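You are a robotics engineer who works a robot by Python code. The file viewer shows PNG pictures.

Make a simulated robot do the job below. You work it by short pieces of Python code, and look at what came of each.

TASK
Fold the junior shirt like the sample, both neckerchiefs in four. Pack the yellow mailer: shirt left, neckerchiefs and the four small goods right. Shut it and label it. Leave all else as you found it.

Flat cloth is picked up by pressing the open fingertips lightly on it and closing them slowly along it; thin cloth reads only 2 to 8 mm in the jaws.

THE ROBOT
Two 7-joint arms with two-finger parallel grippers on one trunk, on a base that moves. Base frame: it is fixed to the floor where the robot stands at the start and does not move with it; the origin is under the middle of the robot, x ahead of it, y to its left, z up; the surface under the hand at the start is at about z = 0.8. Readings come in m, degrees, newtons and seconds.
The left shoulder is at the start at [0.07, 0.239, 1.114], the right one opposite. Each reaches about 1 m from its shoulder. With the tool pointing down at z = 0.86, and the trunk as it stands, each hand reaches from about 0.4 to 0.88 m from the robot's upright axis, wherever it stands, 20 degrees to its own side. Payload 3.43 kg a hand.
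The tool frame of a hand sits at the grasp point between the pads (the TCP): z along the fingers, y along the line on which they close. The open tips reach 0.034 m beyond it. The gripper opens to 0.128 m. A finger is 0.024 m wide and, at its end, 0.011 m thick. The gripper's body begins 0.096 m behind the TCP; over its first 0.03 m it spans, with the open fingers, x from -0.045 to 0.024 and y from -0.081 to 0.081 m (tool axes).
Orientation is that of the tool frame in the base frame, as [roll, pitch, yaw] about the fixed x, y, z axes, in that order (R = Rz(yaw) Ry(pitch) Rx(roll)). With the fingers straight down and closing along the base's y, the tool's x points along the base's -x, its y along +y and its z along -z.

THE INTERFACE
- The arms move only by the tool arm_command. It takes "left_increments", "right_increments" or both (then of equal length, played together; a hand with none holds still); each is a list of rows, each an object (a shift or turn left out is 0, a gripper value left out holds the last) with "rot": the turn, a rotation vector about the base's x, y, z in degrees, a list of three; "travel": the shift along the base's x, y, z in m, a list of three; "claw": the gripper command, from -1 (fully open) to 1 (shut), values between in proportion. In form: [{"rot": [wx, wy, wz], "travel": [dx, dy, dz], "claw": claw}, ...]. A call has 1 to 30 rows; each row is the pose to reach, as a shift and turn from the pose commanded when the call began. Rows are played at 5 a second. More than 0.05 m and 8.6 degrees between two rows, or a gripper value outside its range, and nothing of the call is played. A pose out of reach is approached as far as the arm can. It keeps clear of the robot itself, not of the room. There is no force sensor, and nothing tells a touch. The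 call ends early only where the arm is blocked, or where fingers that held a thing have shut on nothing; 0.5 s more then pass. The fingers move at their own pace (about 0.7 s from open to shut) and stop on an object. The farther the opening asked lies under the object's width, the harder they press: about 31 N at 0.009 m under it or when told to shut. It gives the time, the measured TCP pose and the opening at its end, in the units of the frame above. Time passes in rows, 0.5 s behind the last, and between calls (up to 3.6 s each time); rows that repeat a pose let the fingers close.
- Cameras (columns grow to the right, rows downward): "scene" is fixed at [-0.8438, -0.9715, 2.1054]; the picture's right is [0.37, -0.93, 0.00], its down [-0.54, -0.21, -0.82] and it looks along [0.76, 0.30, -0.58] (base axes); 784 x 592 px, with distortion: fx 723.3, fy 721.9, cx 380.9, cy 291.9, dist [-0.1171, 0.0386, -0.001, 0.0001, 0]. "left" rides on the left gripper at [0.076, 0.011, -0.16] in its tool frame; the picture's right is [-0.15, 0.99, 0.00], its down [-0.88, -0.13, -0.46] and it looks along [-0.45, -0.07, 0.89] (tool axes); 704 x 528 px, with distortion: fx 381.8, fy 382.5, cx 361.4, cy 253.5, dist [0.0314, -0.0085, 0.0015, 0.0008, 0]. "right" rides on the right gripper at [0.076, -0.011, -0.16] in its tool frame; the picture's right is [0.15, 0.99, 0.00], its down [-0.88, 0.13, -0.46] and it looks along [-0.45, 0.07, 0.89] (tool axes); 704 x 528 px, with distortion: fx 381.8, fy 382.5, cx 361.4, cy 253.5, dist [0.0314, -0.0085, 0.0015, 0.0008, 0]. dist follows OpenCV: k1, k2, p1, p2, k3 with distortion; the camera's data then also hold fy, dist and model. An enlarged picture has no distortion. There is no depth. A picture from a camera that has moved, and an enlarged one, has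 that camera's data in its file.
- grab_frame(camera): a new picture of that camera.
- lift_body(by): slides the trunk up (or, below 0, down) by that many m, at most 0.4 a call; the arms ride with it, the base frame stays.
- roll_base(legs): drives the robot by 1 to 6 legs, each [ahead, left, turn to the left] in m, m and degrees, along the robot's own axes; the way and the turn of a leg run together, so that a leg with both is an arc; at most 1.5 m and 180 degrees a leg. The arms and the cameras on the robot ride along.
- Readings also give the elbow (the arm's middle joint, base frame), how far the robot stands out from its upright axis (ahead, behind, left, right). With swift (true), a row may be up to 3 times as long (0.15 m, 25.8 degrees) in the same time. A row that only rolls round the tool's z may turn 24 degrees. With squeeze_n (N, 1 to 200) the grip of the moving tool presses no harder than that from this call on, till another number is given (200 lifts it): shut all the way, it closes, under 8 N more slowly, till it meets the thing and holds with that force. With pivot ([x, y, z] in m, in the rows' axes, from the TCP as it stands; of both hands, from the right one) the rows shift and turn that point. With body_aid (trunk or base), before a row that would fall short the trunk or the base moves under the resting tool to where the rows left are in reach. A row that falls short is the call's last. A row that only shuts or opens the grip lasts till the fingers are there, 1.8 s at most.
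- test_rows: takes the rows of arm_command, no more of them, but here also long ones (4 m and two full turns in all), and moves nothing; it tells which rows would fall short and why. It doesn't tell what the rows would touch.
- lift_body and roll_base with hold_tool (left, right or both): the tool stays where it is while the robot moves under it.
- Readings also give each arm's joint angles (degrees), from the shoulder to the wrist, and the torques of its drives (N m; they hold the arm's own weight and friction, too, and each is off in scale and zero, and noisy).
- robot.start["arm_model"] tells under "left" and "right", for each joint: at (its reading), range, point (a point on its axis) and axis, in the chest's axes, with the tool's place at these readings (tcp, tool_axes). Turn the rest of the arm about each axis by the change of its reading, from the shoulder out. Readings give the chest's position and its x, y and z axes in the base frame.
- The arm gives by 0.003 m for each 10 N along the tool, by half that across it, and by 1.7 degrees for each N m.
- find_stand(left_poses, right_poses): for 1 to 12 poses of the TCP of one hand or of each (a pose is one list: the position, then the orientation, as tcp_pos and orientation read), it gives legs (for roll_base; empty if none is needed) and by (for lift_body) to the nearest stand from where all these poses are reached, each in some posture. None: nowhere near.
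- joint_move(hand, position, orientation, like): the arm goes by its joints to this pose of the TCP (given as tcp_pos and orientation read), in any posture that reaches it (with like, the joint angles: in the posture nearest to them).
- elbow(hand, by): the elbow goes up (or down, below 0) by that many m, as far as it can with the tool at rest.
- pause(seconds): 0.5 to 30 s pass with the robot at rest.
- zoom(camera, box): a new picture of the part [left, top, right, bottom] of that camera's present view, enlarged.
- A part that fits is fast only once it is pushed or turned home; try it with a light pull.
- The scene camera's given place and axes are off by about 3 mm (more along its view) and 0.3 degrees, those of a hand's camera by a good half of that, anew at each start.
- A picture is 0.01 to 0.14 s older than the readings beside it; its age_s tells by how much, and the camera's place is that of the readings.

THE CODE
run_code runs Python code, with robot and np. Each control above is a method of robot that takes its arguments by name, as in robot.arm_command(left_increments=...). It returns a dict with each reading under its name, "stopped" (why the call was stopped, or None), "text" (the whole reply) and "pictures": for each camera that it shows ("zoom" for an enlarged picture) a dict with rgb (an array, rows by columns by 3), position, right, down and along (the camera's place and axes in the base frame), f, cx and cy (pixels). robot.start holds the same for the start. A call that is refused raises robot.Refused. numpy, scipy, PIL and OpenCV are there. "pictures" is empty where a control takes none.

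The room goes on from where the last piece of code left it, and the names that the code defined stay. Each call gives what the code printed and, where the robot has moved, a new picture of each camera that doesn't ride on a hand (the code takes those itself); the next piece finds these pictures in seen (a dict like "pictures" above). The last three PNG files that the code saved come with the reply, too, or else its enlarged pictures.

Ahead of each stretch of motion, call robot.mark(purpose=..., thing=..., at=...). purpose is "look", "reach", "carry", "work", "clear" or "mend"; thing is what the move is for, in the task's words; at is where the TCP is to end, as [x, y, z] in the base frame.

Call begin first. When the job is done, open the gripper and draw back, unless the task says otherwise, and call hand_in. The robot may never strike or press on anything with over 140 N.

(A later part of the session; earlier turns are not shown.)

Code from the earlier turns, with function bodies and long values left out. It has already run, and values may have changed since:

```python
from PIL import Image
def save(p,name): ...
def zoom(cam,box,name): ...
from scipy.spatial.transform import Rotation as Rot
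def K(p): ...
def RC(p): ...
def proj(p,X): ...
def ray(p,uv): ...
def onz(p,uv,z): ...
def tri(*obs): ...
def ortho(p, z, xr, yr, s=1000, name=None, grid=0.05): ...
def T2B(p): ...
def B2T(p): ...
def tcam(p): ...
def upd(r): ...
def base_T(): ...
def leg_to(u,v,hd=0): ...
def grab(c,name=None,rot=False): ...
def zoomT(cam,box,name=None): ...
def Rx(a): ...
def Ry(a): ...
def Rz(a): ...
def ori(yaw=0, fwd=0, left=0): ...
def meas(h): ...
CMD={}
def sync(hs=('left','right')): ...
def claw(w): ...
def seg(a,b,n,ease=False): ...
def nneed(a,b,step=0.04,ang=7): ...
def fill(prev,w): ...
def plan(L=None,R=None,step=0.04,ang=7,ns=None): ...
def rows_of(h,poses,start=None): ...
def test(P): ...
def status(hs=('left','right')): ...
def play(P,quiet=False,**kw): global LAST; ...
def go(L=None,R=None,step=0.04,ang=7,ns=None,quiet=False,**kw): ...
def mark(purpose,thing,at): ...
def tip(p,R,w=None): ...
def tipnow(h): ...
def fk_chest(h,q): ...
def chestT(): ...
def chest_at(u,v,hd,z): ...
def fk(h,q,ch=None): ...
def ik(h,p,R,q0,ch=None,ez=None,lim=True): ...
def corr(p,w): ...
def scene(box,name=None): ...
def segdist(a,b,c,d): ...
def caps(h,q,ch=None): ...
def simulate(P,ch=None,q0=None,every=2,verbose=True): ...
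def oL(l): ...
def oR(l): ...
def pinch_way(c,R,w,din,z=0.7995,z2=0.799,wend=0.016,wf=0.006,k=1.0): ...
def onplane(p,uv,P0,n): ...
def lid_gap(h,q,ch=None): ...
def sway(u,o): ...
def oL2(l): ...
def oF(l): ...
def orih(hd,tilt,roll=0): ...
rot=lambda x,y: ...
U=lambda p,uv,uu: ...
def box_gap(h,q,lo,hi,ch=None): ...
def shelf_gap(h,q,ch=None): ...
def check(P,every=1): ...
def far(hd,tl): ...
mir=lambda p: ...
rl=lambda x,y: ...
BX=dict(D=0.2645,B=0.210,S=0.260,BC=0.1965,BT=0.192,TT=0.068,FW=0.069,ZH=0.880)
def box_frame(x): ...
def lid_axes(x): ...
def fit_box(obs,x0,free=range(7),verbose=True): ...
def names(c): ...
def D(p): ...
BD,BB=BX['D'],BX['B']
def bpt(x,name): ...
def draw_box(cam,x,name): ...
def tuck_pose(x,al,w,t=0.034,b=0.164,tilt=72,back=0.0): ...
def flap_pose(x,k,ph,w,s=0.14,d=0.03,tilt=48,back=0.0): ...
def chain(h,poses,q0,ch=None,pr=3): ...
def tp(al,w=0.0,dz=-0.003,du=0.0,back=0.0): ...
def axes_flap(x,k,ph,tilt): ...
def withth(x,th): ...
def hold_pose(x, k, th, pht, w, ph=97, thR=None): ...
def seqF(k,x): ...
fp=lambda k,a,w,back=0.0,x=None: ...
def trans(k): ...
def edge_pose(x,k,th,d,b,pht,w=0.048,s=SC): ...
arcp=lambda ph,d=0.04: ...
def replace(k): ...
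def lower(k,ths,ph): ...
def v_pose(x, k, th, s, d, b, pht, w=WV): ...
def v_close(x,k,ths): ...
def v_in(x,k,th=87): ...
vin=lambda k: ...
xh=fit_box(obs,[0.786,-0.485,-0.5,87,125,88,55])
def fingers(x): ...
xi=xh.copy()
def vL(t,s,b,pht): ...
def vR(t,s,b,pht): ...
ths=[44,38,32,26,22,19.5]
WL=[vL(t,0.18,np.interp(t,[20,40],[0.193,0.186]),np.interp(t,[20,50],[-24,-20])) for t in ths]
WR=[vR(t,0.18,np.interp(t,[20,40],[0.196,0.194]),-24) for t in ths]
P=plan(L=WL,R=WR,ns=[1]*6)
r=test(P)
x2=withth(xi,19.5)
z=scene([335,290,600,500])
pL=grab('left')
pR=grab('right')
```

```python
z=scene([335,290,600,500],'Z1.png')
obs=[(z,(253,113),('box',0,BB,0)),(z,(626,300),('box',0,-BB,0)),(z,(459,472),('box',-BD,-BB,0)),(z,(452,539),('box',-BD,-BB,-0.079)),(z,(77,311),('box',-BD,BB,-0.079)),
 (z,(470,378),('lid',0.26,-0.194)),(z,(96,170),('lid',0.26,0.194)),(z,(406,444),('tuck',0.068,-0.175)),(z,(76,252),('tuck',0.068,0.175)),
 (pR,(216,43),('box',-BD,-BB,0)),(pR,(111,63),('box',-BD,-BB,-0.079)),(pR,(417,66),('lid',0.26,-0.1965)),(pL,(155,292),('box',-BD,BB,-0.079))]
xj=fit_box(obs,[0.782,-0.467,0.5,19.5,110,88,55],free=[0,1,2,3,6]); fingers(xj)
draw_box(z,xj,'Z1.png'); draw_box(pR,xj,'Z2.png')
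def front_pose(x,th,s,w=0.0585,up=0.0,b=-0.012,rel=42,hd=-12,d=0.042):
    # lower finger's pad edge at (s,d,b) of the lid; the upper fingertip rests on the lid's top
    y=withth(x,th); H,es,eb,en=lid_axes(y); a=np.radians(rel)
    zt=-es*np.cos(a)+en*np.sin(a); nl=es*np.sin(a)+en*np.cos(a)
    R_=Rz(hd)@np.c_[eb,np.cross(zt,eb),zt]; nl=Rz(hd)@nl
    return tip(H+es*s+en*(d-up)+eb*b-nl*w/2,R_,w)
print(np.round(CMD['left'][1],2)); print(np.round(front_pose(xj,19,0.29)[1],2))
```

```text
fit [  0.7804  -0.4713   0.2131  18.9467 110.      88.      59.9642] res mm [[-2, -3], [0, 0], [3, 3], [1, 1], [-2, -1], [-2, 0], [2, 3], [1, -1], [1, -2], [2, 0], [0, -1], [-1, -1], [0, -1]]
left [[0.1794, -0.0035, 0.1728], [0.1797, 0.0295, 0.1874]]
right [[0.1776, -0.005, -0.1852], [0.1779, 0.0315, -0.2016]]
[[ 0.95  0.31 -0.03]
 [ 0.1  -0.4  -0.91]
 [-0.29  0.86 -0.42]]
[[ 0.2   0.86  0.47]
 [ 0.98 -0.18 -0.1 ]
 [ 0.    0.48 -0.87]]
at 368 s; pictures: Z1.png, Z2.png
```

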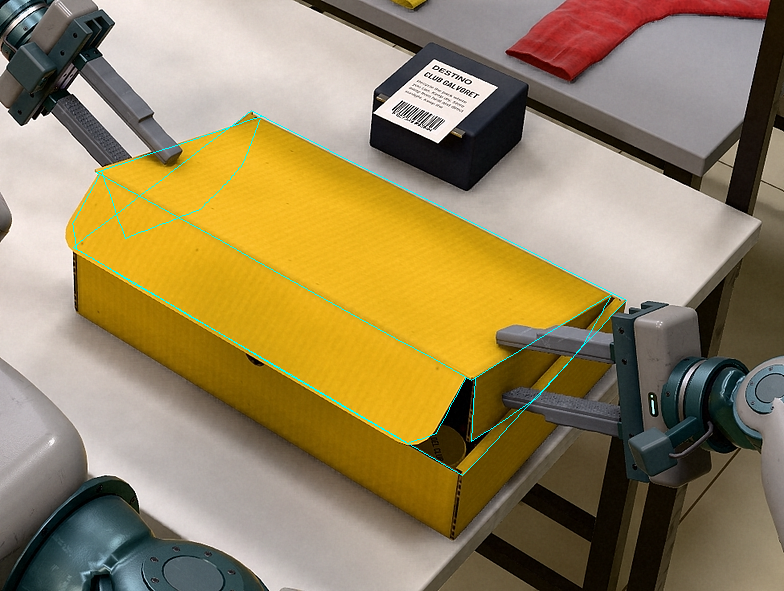

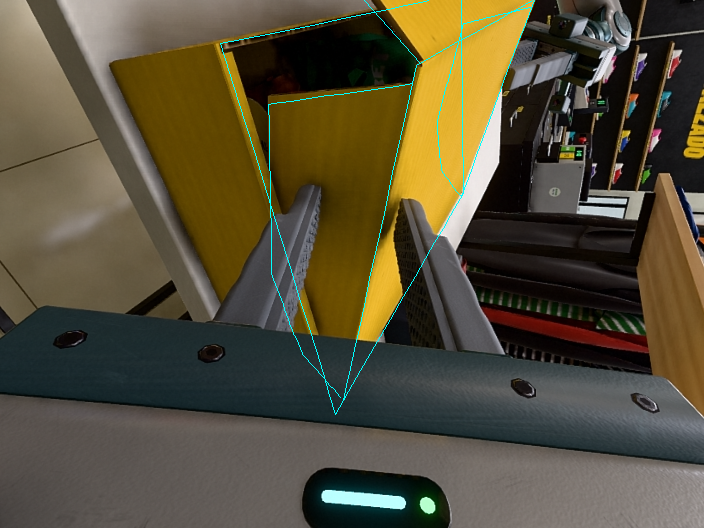

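```python
from scipy.spatial.transform import Slerp
def slerp(R0,R1,f): return Slerp([0,1],Rot.from_matrix([R0,R1]))(f).as_matrix()
WF=0.062
pl0,Rl0,_=CMD['left']; Rf=front_pose(xj,19,0.29,WF)[1]
WL=[(pl0-0.022*Rl0[:,2]+[0,0,0.002],Rl0,0.042),(pl0-0.05*Rl0[:,2]+[-0.008,0,0.012],slerp(Rl0,Rf,0.1),0.05),tip([0.555,-0.275,1.0],slerp(Rl0,Rf,0.42),WF),tip([0.515,-0.40,1.005],slerp(Rl0,Rf,0.8),WF),front_pose(xj,19,0.294,WF,up=0.028),front_pose(xj,19,0.291,WF,up=0.001)]
rr=lambda pht,w:v_pose(xj,'R',19,0.178,0.0315,0.1995,pht,w)
WR=[rr(-28,0.0405),rr(-32,0.042)]+[(None,None,None)]*4
P=plan(L=WL,R=WR,ns=[1,2,None,None,None,2],ang=8)
o=simulate(P,every=2,verbose=False)
for i,d_,e_,q in o: print(i,e_,'%.2f'%d_[0],np.round(q['left']))
Hj,_,_,_=lid_axes(xj)
for p in P['left']:
    t_=p[0]+0.034*p[1][:,2]; lo=min((t_+sg*p[1][:,1]*(p[2]/2+0.011) for sg in(1,-1)),key=lambda c:c[2]); print(np.round(lo,3),end=' ')
r=test(P)
```

```text
1 [0, 0] 0.36 [  49.   57.  -36.  100.  125.  -75. -128.]
3 [0, 0] 0.36 [  51.   62.  -36.  109.  119.  -70. -114.]
5 [0, 0] 0.36 [ 56.  66. -37. 122. 108. -67. -91.]
7 [0, 0] 0.34 [ 66.  60. -41. 133.  93. -74. -60.]
9 [0, 0] 0.28 [ 79.  44. -50. 141.  82. -92. -27.]
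11 [0, 0] 0.23 [  87.   27.  -60.  139.   77. -106.   -5.]
13 [0, 0] 0.17 [  90.   13.  -68.  131.   74. -113.    7.]
15 [0, 0] 0.16 [  87.   13.  -70.  133.   71. -112.    8.]
[ 0.596 -0.259  0.91 ] [ 0.593 -0.245  0.918] [ 0.589 -0.23   0.927] [ 0.575 -0.237  0.938] [ 0.56  -0.244  0.948] [ 0.546 -0.251  0.959] [ 0.531 -0.257  0.971] [ 0.519 -0.29   0.973] [ 0.507 -0.322  0.976] [ 0.495 -0.355  0.979] [ 0.482 -0.388  0.982] [ 0.484 -0.419  0.974] [ 0.486 -0.451  0.965] [ 0.489 -0.482  0.957] [ 0.486 -0.482  0.944] [ 0.483 -0.482  0.931] every row is in reach
at 368 s; pictures: scene
```

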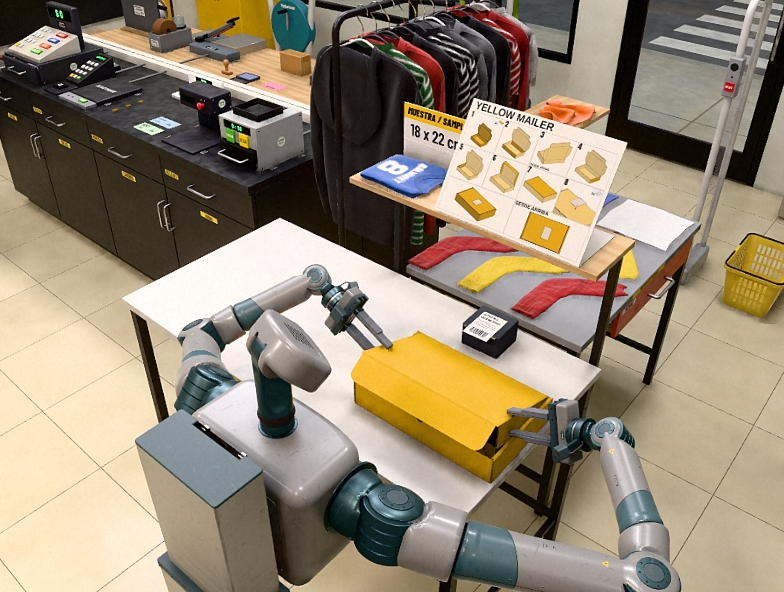

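```python
FP=lambda th,s,up=0.0,w=WF:front_pose(xj,th,s+0.0045,w,up=up+0.0015,hd=-22,b=-0.008)
Rf=FP(19,0.29)[1]
WL=[(pl0-0.022*Rl0[:,2]+[0,0,0.002],Rl0,0.042),(pl0-0.05*Rl0[:,2]+[-0.008,0,0.012],slerp(Rl0,Rf,0.1),0.05),tip([0.55,-0.265,1.008],slerp(Rl0,Rf,0.45),WF),tip([0.51,-0.39,1.01],slerp(Rl0,Rf,0.82),WF),FP(19,0.294,up=0.028),FP(19,0.291,up=0.002)]
P=plan(L=WL,R=WR,ns=[1,2,None,None,None,2],ang=8); r=test(P)
mark('reach','tuck flap of the mailer lid',WL[-1][0].tolist())
if 'every row' in r['text']: ok=play(P)
z=scene([335,290,600,500]); draw_box(z,xj,'Z1.png'); pL=grab('left'); pR=grab('right'); draw_box(pL,xj,'Z2.png'); draw_box(pR,xj,'Z3.png')
```

```text
every row is in reach
left tcp [ 0.4975 -0.4841  0.9841] err mm [-0.8  0.3 -0.5] rot err [ 0.1  0.2 -0.1] w 0.0622 q [97.7, 19.2, -79.4, 135.5, 75.4, -95.9, 2.6] tq [15.88, -0.06, 8.91, -1.0, -0.98, 0.14, -0.01]
right tcp [ 0.6051 -0.6882  0.9444] err mm [-1.3  0.1  0.2] rot err [ 0.1 -0.  -0.1] w 0.0411 q [79.4, 64.3, -79.0, 108.1, -51.0, 54.2, -132.2] tq [19.18, 3.2, 8.96, 0.57, 0.49, -0.42, 0.0]
t 372.0 chest z 1.0999
at 372 s; pictures: scene, Z1.png, Z2.png, Z3.png
```

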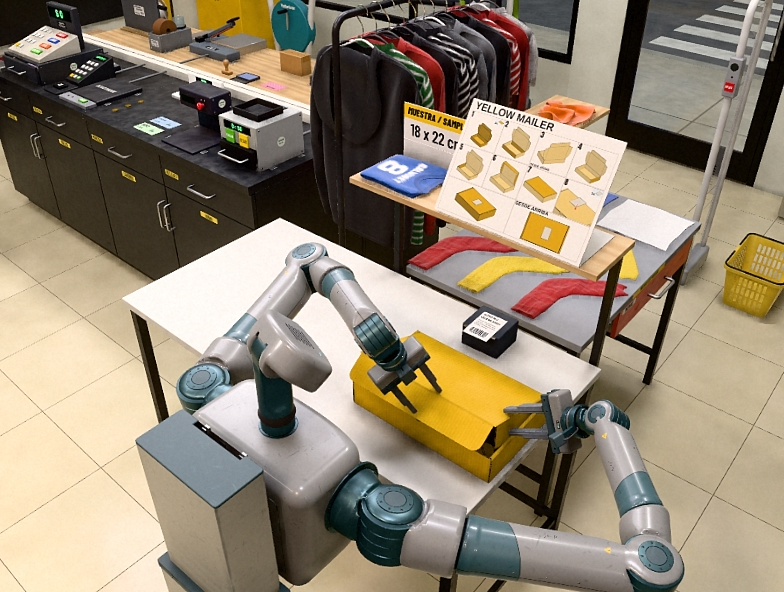

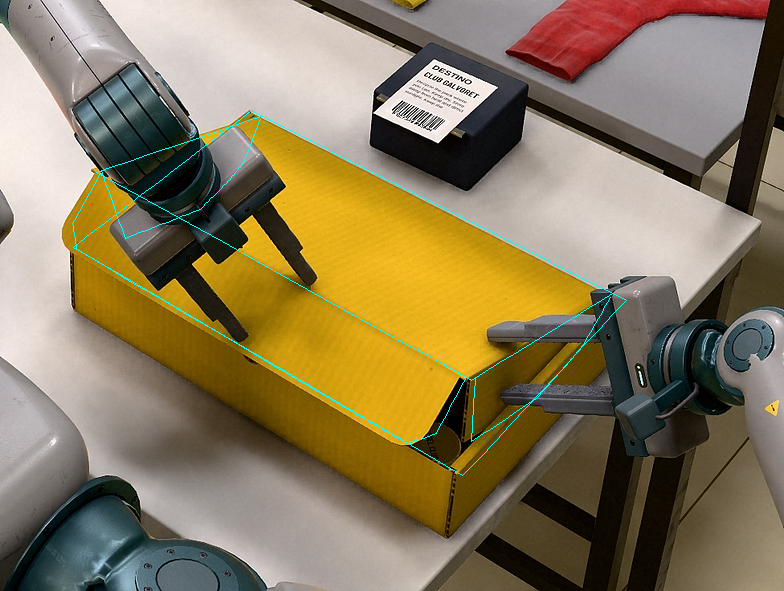

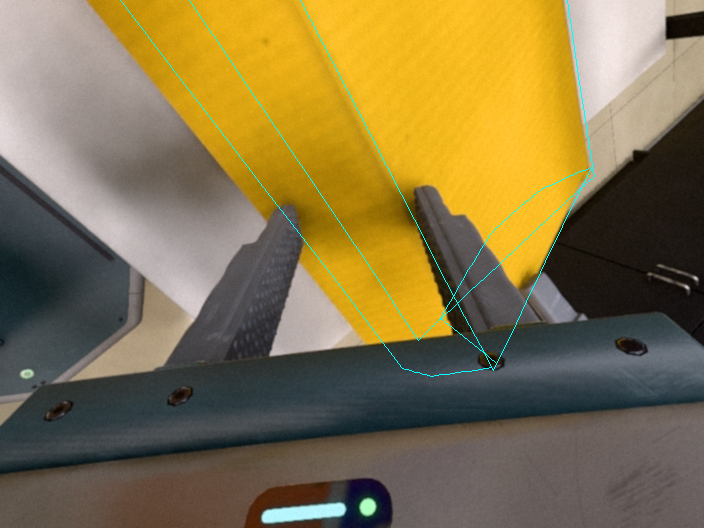

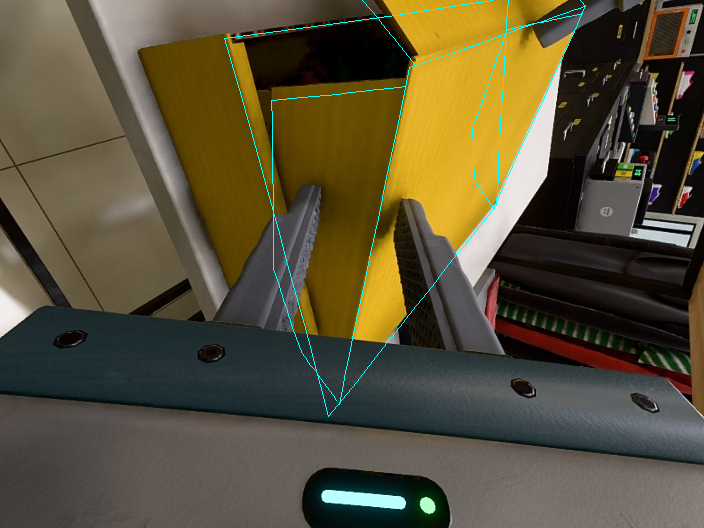

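```python
pr0,Rr0,_=CMD['right']; Rb_=ori(0.2,5,0)
WR=[(pr0-0.02*Rr0[:,2]+[0,0,0.003],Rr0,0.046),(pr0-0.05*Rr0[:,2]+[0.01,0,0.018],slerp(Rr0,Rb_,0.15),0.055),tip([0.69,-0.655,0.985],slerp(Rr0,Rb_,0.55),0.08),tip([0.785,-0.52,0.935],slerp(Rr0,Rb_,0.92),0.10),tip([0.804,-0.482,0.89],Rb_,0.10),tip([0.798,-0.478,0.846],Rb_,0.10)]
WL=[FP(19,0.2885),(None,None,None),(None,None,None),(None,None,None),(None,None,None),(None,None,None)]
P=plan(L=WL,R=WR,ns=[1,2,None,None,2,2],ang=8)
o=simulate(P,every=2,verbose=False)
for i,d_,e_,q in o: print(i,e_,'%.2f'%d_[0],np.round(q['right']),shelf_gap('right',q['right']))
for p in P['right']:
    t_=p[0]+0.034*p[1][:,2]; lo=min((t_+sg*p[1][:,1]*(p[2]/2+0.011) for sg in(1,-1)),key=lambda c:c[2]); print(np.round(lo,3),round(lo[2]-0.883-max(0,0.78-lo[0])*0.344,3),end='; ')
r=test(P)
```

```text
1 [0, 0] 0.19 [  84.   65.  -78.  105.  -51.   62. -132.] (0.224, 'body')
3 [0, 0] 0.20 [  92.   57.  -81.  100.  -59.   72. -127.] (0.178, 'body')
5 [0, 0] 0.21 [ 100.   44.  -86.   90.  -68.   81. -125.] (0.123, 'body')
7 [0, 0] 0.17 [ 101.   32.  -90.   82.  -73.   83. -124.] (0.095, 'body')
9 [0, 0] 0.15 [ 102.   19.  -94.   70.  -77.   85. -126.] (0.062, 'fore')
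11 [0, 0] 0.13 [ 100.    8.  -97.   57.  -81.   86. -130.] (0.037, 'fore')
13 [0, 0] 0.11 [  97.    4.  -99.   53.  -83.   84. -131.] (0.044, 'fore')
14 [0, 0] 0.11 [  95.    4. -100.   54.  -84.   82. -130.] (0.059, 'fore')
[ 0.598 -0.695  0.912] -0.034; [ 0.602 -0.712  0.926] -0.019; [ 0.606 -0.73   0.94 ] -0.003; [ 0.631 -0.72   0.946] 0.012; [ 0.657 -0.71   0.954] 0.029; [ 0.684 -0.701  0.963] 0.047; [ 0.704 -0.677  0.956] 0.046; [ 0.724 -0.653  0.949] 0.046; [ 0.744 -0.629  0.942] 0.046; [ 0.764 -0.605  0.936] 0.047; [ 0.784 -0.581  0.93 ] 0.047; [ 0.794 -0.562  0.91 ] 0.027; [ 0.804 -0.421  0.89 ] 0.007; [ 0.801 -0.419  0.868] -0.015; [ 0.798 -0.417  0.846] -0.037; every row is in reach
at 372 s; pictures: scene
```

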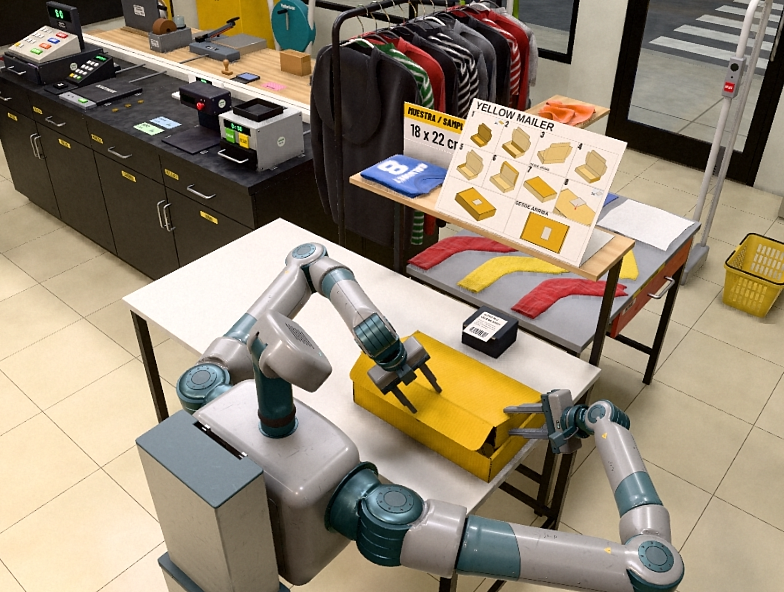

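```python
print(status())
print(type(P), len(P) if hasattr(P,'__len__') else None)
import inspect
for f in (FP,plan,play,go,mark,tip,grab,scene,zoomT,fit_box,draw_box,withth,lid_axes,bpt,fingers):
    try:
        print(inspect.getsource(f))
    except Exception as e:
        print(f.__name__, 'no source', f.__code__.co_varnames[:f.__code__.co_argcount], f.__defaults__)
print(xj)
pl=grab('left','l.png',True)
ps=grab('scene','s.png',False)
```

```text
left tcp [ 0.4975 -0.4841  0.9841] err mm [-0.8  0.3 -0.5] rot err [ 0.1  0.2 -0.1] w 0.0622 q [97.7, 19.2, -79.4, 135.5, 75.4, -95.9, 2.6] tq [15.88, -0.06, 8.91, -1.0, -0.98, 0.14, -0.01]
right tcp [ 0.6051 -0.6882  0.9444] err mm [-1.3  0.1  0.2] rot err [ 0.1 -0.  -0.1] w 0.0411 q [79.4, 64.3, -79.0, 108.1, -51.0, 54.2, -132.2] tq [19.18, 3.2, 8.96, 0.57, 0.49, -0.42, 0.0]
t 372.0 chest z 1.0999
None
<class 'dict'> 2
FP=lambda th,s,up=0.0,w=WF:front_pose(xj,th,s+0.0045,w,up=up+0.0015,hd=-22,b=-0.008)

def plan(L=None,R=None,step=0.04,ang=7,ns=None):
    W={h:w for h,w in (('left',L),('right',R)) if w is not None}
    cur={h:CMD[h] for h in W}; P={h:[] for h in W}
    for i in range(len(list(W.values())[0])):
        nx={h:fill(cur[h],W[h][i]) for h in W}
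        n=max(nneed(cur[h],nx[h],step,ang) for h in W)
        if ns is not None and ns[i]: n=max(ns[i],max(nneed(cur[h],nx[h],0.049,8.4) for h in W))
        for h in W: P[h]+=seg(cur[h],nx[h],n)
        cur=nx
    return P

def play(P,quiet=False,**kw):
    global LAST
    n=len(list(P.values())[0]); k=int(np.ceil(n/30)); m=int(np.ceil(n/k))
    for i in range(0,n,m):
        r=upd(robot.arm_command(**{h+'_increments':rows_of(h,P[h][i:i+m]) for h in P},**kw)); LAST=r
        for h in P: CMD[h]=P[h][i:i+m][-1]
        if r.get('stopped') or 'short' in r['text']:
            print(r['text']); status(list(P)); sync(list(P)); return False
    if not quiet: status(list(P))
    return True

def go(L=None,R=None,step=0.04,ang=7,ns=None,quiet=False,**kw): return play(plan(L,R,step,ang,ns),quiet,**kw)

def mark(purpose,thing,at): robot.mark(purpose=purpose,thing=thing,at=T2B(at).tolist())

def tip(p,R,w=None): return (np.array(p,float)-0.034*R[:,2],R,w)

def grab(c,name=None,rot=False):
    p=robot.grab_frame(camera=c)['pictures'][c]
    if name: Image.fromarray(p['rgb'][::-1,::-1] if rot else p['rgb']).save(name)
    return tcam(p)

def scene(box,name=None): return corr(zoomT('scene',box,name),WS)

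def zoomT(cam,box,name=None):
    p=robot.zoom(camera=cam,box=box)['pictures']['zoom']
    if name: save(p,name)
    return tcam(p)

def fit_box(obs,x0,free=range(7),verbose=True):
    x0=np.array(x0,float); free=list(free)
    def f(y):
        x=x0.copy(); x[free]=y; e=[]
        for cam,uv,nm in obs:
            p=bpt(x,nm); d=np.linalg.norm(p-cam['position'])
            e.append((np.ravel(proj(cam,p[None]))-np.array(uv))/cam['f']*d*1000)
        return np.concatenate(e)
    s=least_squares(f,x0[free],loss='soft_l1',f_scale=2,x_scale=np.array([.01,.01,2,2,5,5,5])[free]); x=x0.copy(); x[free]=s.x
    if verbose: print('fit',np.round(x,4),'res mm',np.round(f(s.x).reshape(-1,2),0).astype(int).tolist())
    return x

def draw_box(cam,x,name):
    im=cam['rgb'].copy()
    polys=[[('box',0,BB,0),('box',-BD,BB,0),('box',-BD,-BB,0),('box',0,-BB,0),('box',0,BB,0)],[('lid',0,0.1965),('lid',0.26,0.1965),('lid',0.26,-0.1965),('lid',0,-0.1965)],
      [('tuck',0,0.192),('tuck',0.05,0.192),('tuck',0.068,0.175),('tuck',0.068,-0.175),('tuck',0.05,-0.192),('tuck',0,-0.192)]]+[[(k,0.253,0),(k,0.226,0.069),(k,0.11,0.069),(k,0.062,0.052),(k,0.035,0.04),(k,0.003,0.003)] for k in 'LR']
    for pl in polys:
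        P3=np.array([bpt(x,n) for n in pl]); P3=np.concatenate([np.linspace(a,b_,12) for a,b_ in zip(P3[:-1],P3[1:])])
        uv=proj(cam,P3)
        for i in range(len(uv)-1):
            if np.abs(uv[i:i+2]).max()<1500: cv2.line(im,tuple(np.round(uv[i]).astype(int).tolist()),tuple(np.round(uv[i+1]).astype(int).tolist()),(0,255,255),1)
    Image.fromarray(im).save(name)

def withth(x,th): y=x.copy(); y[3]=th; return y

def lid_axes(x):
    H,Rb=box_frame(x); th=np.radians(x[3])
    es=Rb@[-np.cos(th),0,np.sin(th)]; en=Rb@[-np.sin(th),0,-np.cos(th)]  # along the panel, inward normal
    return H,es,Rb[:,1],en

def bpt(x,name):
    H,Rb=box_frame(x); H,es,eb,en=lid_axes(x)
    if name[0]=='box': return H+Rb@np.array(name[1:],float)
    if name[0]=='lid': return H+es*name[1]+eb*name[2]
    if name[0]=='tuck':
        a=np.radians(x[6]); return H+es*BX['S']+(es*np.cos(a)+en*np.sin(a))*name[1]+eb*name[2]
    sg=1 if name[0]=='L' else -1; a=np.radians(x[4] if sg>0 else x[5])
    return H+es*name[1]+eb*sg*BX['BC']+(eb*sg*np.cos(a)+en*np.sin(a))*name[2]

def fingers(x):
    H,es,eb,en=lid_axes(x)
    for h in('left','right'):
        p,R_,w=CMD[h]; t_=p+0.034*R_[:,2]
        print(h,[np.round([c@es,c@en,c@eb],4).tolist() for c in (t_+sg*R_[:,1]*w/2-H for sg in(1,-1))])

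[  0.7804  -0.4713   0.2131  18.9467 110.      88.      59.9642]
at 372 s; pictures: l.png, s.png
```

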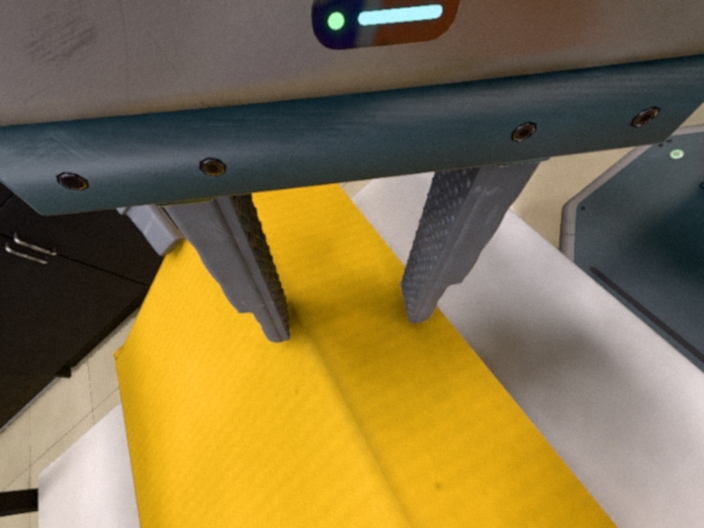

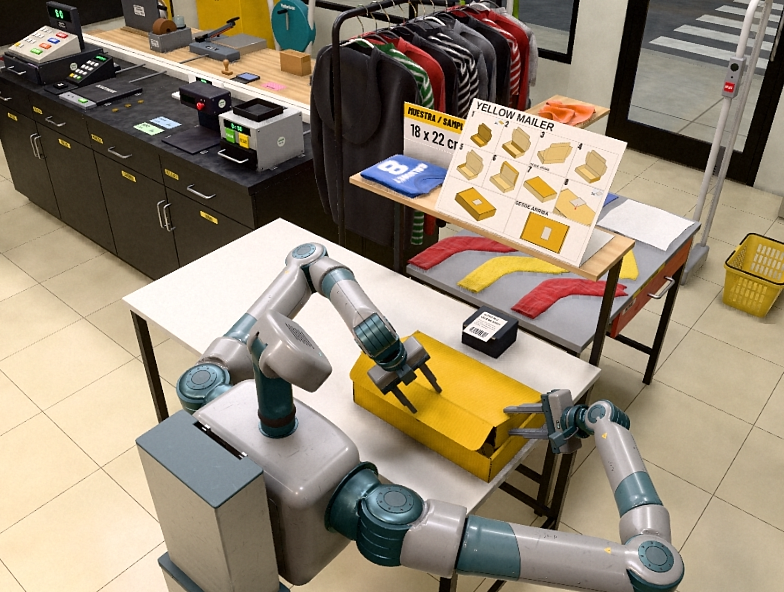

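```python
for h,W in (('left',WL),('right',WR)):
    print(h)
    for w in W:
        if w is None: print(None); continue
        print(np.round(w[0],4) if w[0] is not None else None, np.round(w[1][:,2],2) if w[1] is not None else None, np.round(w[1][:,1],2) if w[1] is not None else None, w[2] if len(w)>2 else None)
print(len(P['left']),len(P['right']))
print(test(P))
scene([430,90,640,280],'s.png')
```

```text
left
[ 0.5001 -0.4844  0.9819] [ 0.45 -0.18 -0.87] [ 0.81 -0.32  0.48] 0.062
None None None None
None None None None
None None None None
None None None None
None None None None
right
[ 0.6052 -0.7048  0.9585] [ 0.06  0.82 -0.56] [0.27 0.53 0.8 ] 0.046
[ 0.6135 -0.7295  0.9905] [ 0.04  0.73 -0.68] [0.23 0.65 0.72] 0.055
[ 0.6886 -0.6693  1.0158] [ 0.04  0.42 -0.91] [0.12 0.9  0.42] 0.08
[ 0.7825 -0.5226  0.9688] [ 0.07  0.08 -0.99] [0.02 1.   0.08] 0.1
[ 0.801  -0.482   0.9239] [ 0.09  0.   -1.  ] [-0.  1. -0.] 0.1
[ 0.795  -0.478   0.8799] [ 0.09  0.   -1.  ] [-0.  1. -0.] 0.1
15 15
every row is in reach
{'stopped': None, 'text': 'every row is in reach', 'every row is in reach': '', 'pictures': {}}
at 372 s; pictures: scene, s.png
```

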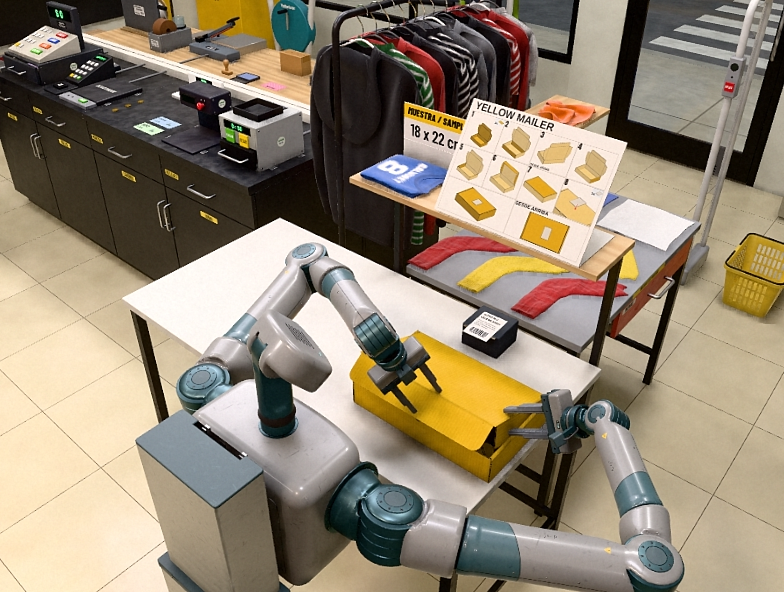

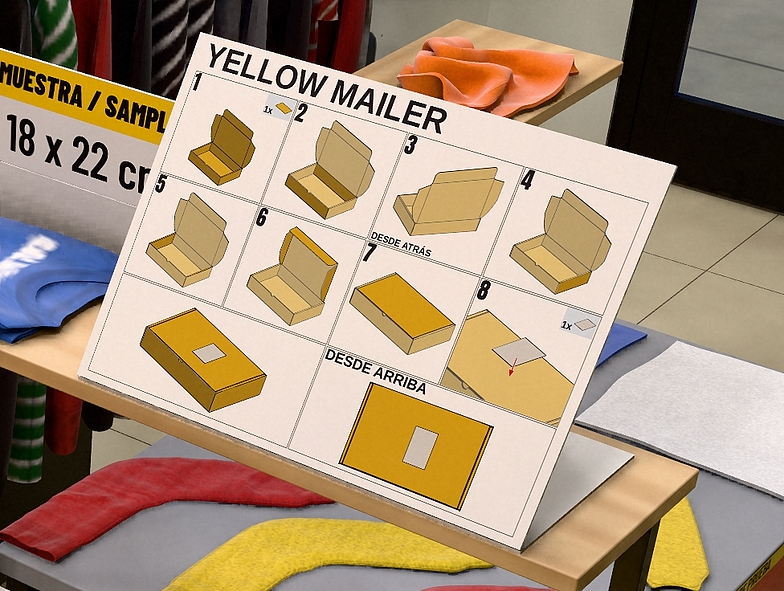

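```python
mark('reach','yellow mailer',WR[-1][0])
play(P)
pr=grab('right','r.png',True); pl=grab('left','l.png',True)
ps=scene([330,290,570,490],'s.png')
```

```text
left tcp [ 0.4992 -0.4839  0.9818] err mm [-0.9  0.5 -0.1] rot err [ 0.1  0.2 -0.1] w 0.0625 q [97.7, 19.0, -79.6, 135.3, 75.3, -95.9, 2.6] tq [15.19, -0.75, 8.23, -1.53, -1.0, 0.34, -0.1]
right tcp [ 0.7943 -0.478   0.8806] err mm [-0.7 -0.   0.7] rot err [ 0.2  0.  -0.1] w 0.0999 q [94.8, 5.2, -96.8, 56.8, -86.5, 83.9, -128.2] tq [32.75, 0.32, 7.83, -0.94, -0.05, -0.1, -0.12]
t 376.2 chest z 1.0983
at 376 s; pictures: scene, r.png, l.png, s.png
```

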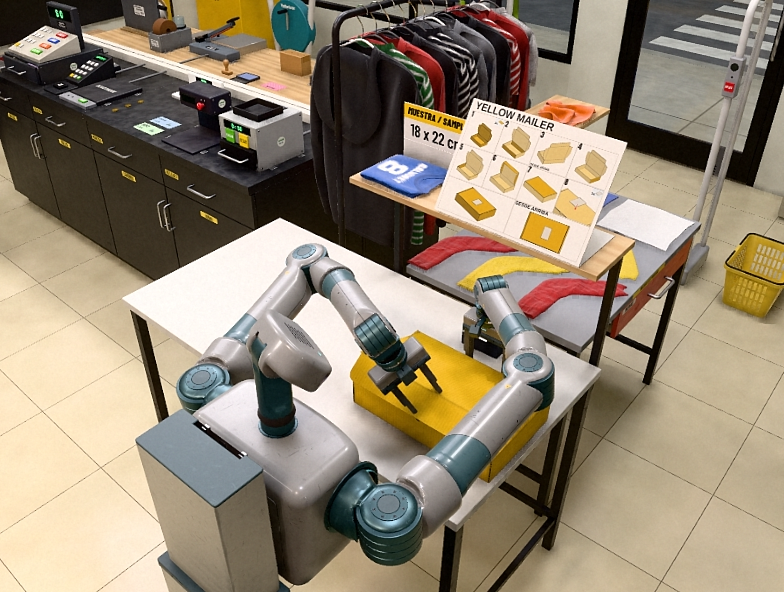

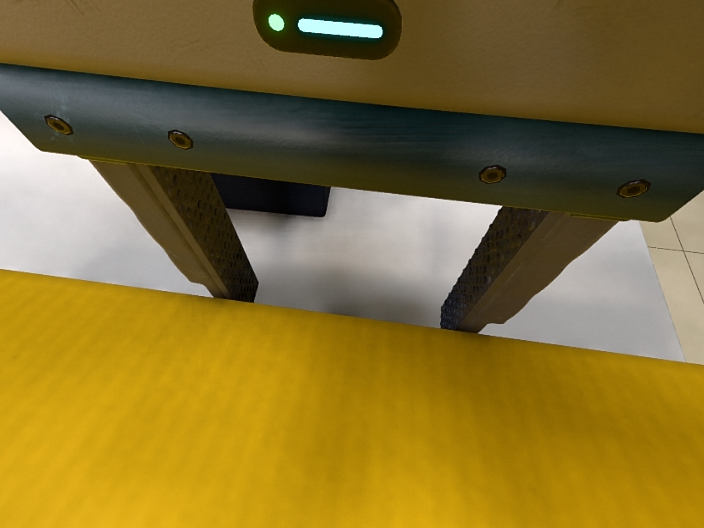

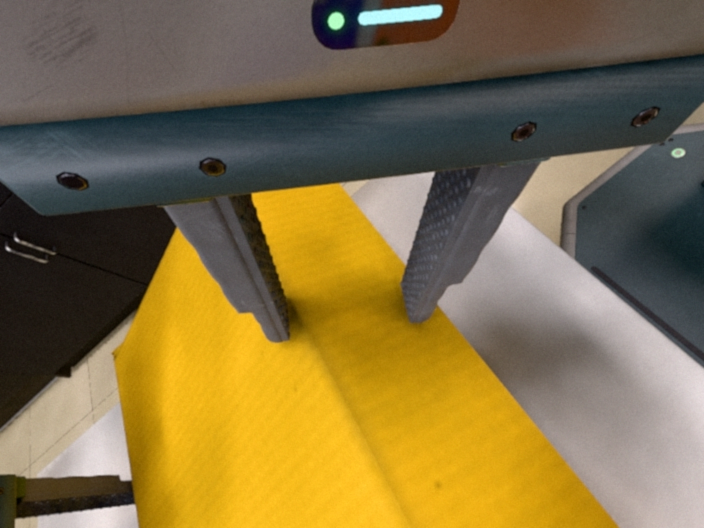

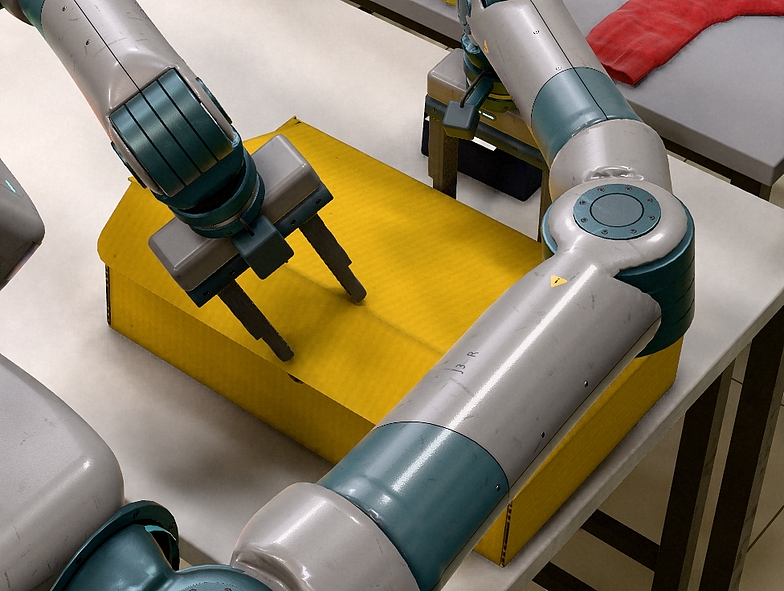

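```python
W=[FP(19,0.2505)]
mark('work','yellow mailer',W[-1][0])
go(L=W,ns=[4])
pr=grab('right','r.png',True); pl=grab('left','l.png',True)
ps=scene([330,290,570,490],'s.png')
```

```text
left tcp [ 0.5329 -0.4843  0.9696] err mm [-3.1 -0.1  0.1] rot err [ 0.1  0.8 -0. ] w 0.0629 q [95.7, 20.6, -81.0, 130.5, 72.8, -93.5, -3.6] tq [16.08, 1.11, 8.46, -2.8, -2.75, -0.16, -0.3]
t 377.6 chest z 1.0982
at 378 s; pictures: scene, r.png, l.png, s.png
```

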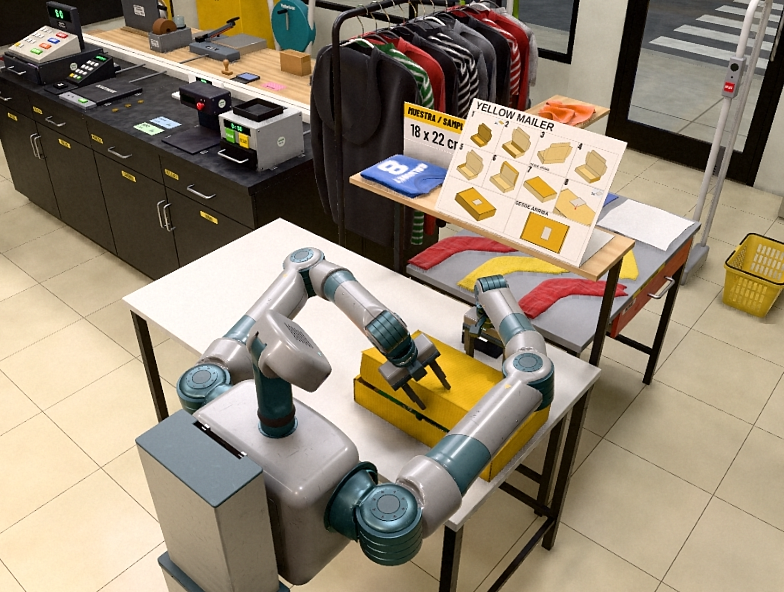

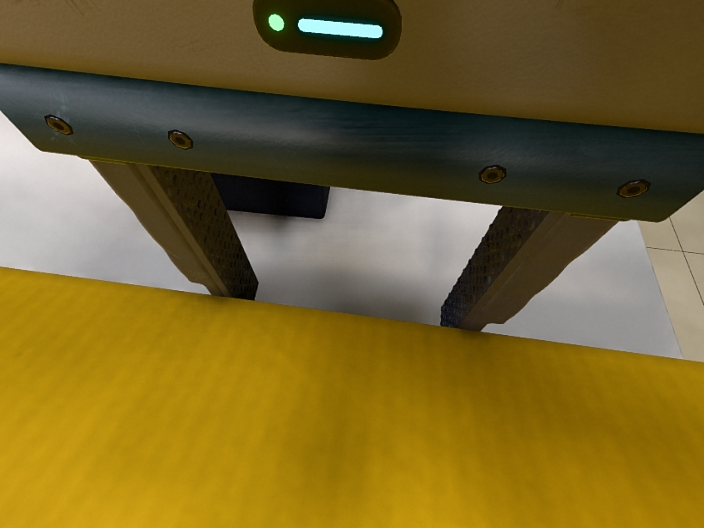

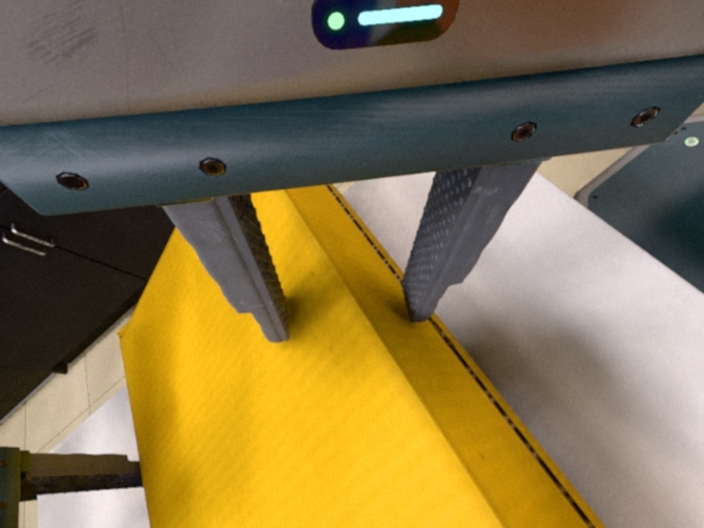

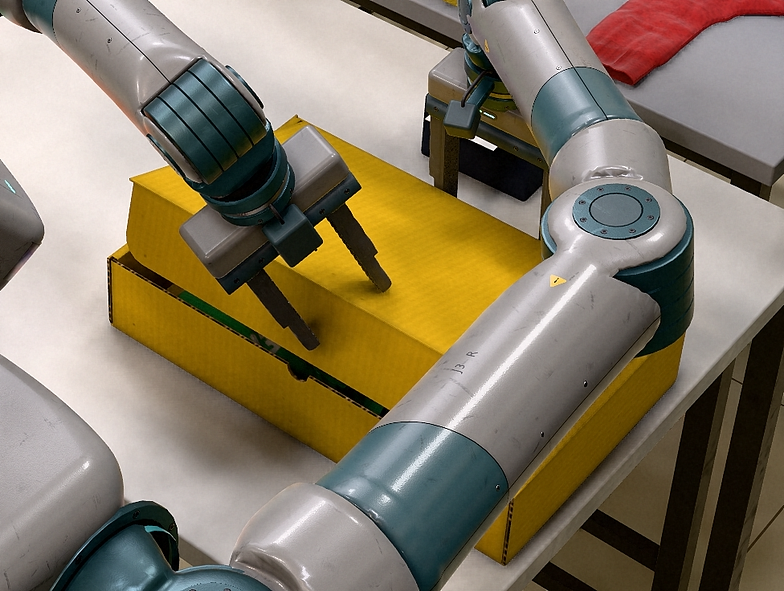

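```python
pz=zoomT('left',[0,0,400,360],'lz.png'); Image.fromarray(pz['rgb'][::-1,::-1]).save('lz.png')
s1=scene([345,335,445,420],'s1.png')
s2=scene([390,385,500,485],'s2.png')
print(BX)
```

```text
{'D': 0.2645, 'B': 0.21, 'S': 0.26, 'BC': 0.1965, 'BT': 0.192, 'TT': 0.068, 'FW': 0.069, 'ZH': 0.88}
at 378 s; pictures: lz.png, s1.png, s2.png
```

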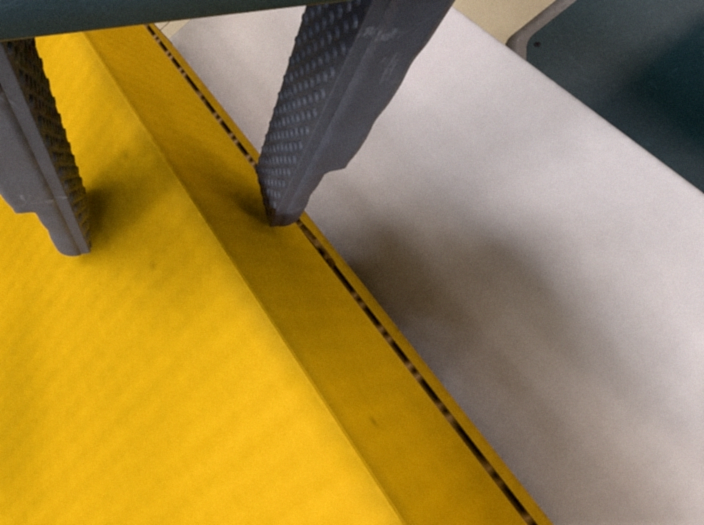

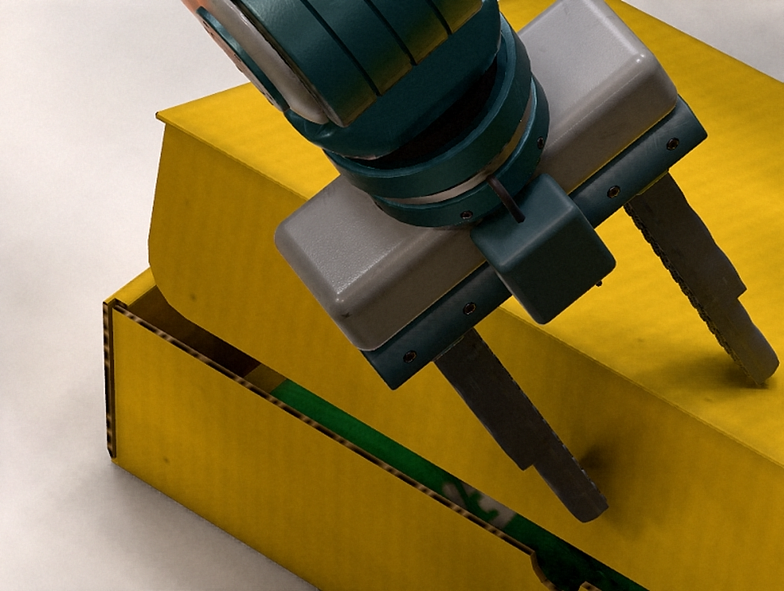

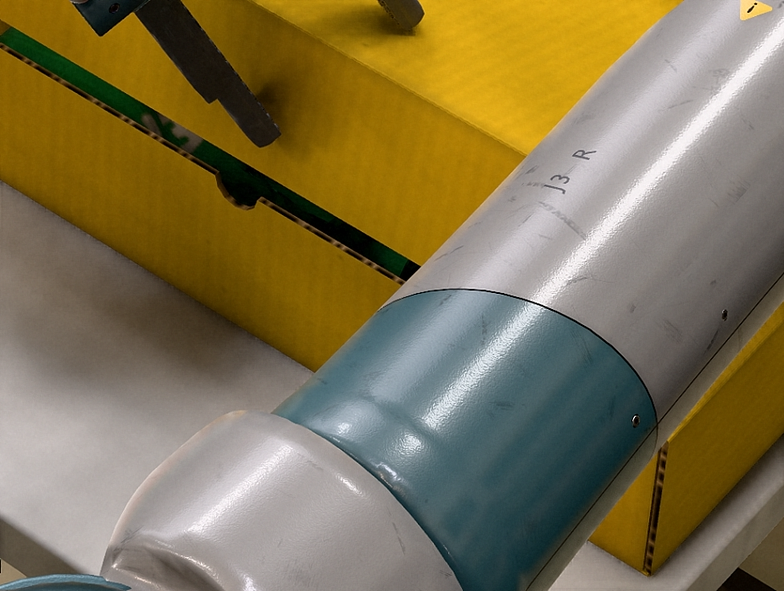

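```python
print('cam',pz['position'], 'scene',s1['position'])
def rz(x,y,p=pz): return (p['rgb'].shape[1]-1-x,p['rgb'].shape[0]-1-y)
# rim (corrugated edge centre) in left cam
for xy in [(152,28),(250,160),(300,225),(400,353),(530,520)]:
    print('rim L',np.round(onz(pz,rz(*xy),0.880),4))
for xy in [(165,35),(306,213),(450,393),(551,524)]:
    print('base L',np.round(onz(pz,rz(*xy),0.801),4))
for xy in [(118,307),(300,413),(520,545)]: print('rim S',np.round(onz(s1,xy,0.880),4))
for xy in [(113,462),(320,589)]: print('base S',np.round(onz(s1,xy,0.801),4))
for xy in [(270,200),(400,280)]: print('rim S',np.round(onz(s2,xy,0.880),4))
for xy in [(150,275),(315,370),(648,574)]: print('base S',np.round(onz(s2,xy,0.801),4))
for z in(0.885,0.89,0.895,0.90):
    print(z,'tuck S',[np.round(onz(s1,xy,z),4) for xy in [(172,305),(400,443),(640,586)]],np.round(onz(s2,(420,265),z),4))
for z in(0.96,0.965,0.97,0.975):
    print(z,'crease S',[np.round(onz(s1,xy,z),4) for xy in [(165,122),(700,432)]],'L',[np.round(onz(pz,rz(*xy),z),4) for xy in [(90,37),(400,520)]])
fingers(withth(xj,19))
```

```text
cam [ 0.4996 -0.3895  1.1156] scene [-0.4753 -1.1958  2.1054]
rim L [ 0.515  -0.6267  0.88  ]
rim L [ 0.5168 -0.5185  0.88  ]
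rim L [ 0.5169 -0.4781  0.88  ]
rim L [ 0.5165 -0.4154  0.88  ]
rim L [ 0.5163 -0.3564  0.88  ]
base L [ 0.5156 -0.6916  0.801 ]
base L [ 0.5156 -0.5114  0.801 ]
base L [ 0.5151 -0.3985  0.801 ]
base L [ 0.5161 -0.3409  0.801 ]
rim S [ 0.5182 -0.2655  0.88  ]
rim S [ 0.5187 -0.3522  0.88  ]
rim S [ 0.5178 -0.4524  0.88  ]
base S [ 0.5173 -0.2617  0.801 ]
base S [ 0.5172 -0.3632  0.801 ]
rim S [ 0.5194 -0.4841  0.88  ]
rim S [ 0.5179 -0.5506  0.88  ]
base S [ 0.5154 -0.4265  0.801 ]
base S [ 0.518  -0.5122  0.801 ]
base S [ 0.518  -0.6763  0.801 ]
0.885 tuck S [array([ 0.5277, -0.2835,  0.885 ]), array([ 0.5259, -0.3922,  0.885 ]), array([ 0.5249, -0.4986,  0.885 ])] [ 0.5256 -0.5545  0.885 ]
0.89 tuck S [array([ 0.5236, -0.2872,  0.89  ]), array([ 0.5218, -0.3955,  0.89  ]), array([ 0.5208, -0.5015,  0.89  ])] [ 0.5215 -0.5571  0.89  ]
0.895 tuck S [array([ 0.5195, -0.291 ,  0.895 ]), array([ 0.5177, -0.3988,  0.895 ]), array([ 0.5167, -0.5043,  0.895 ])] [ 0.5174 -0.5598  0.895 ]
0.9 tuck S [array([ 0.5154, -0.2947,  0.9   ]), array([ 0.5136, -0.4021,  0.9   ]), array([ 0.5126, -0.5072,  0.9   ])] [ 0.5133 -0.5624  0.9   ]
0.96 crease S [array([ 0.5369, -0.2734,  0.96  ]), array([ 0.5328, -0.5138,  0.96  ])] L [array([ 0.532, -0.566,  0.96 ]), array([ 0.5337, -0.3791,  0.96  ])]
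0.965 crease S [array([ 0.5325, -0.2774,  0.965 ]), array([ 0.5284, -0.5167,  0.965 ])] L [array([ 0.5309, -0.5603,  0.965 ]), array([ 0.5326, -0.3795,  0.965 ])]
0.97 crease S [array([ 0.5281, -0.2814,  0.97  ]), array([ 0.524 , -0.5197,  0.97  ])] L [array([ 0.5299, -0.5547,  0.97  ]), array([ 0.5315, -0.3798,  0.97  ])]
0.975 crease S [array([ 0.5236, -0.2854,  0.975 ]), array([ 0.5196, -0.5227,  0.975 ])] L [array([ 0.5289, -0.549 ,  0.975 ]), array([ 0.5304, -0.3801,  0.975 ])]
left [[0.2172, -0.0043, -0.0283], [0.255, 0.0405, -0.008]]
right [[-0.0277, 0.0264, 0.0433], [-0.0276, 0.0264, -0.0567]]
at 378 s; pictures: none, as the robot has not moved
```

```python
W=[FP(19,0.2455),FP(16,0.2455),FP(12.8,0.2490)]
mark('work','yellow mailer',W[-1][0])
go(L=W,ns=[1,2,2])
pr=grab('right','r.png',True); pl=grab('left','l.png',True)
ps=scene([330,290,570,490],'s.png')
```

```text
left tcp [ 0.5269 -0.4822  0.9432] err mm [-2.7  0.3  0.9] rot err [-0.1  0.5  0.1] w 0.0629 q [92.5, 21.0, -84.5, 136.6, 61.3, -94.2, 1.7] tq [15.82, -0.39, 8.46, -1.53, -2.48, -0.06, -0.12]
t 378.9 chest z 1.0982
at 379 s; pictures: scene, r.png, l.png, s.png
```

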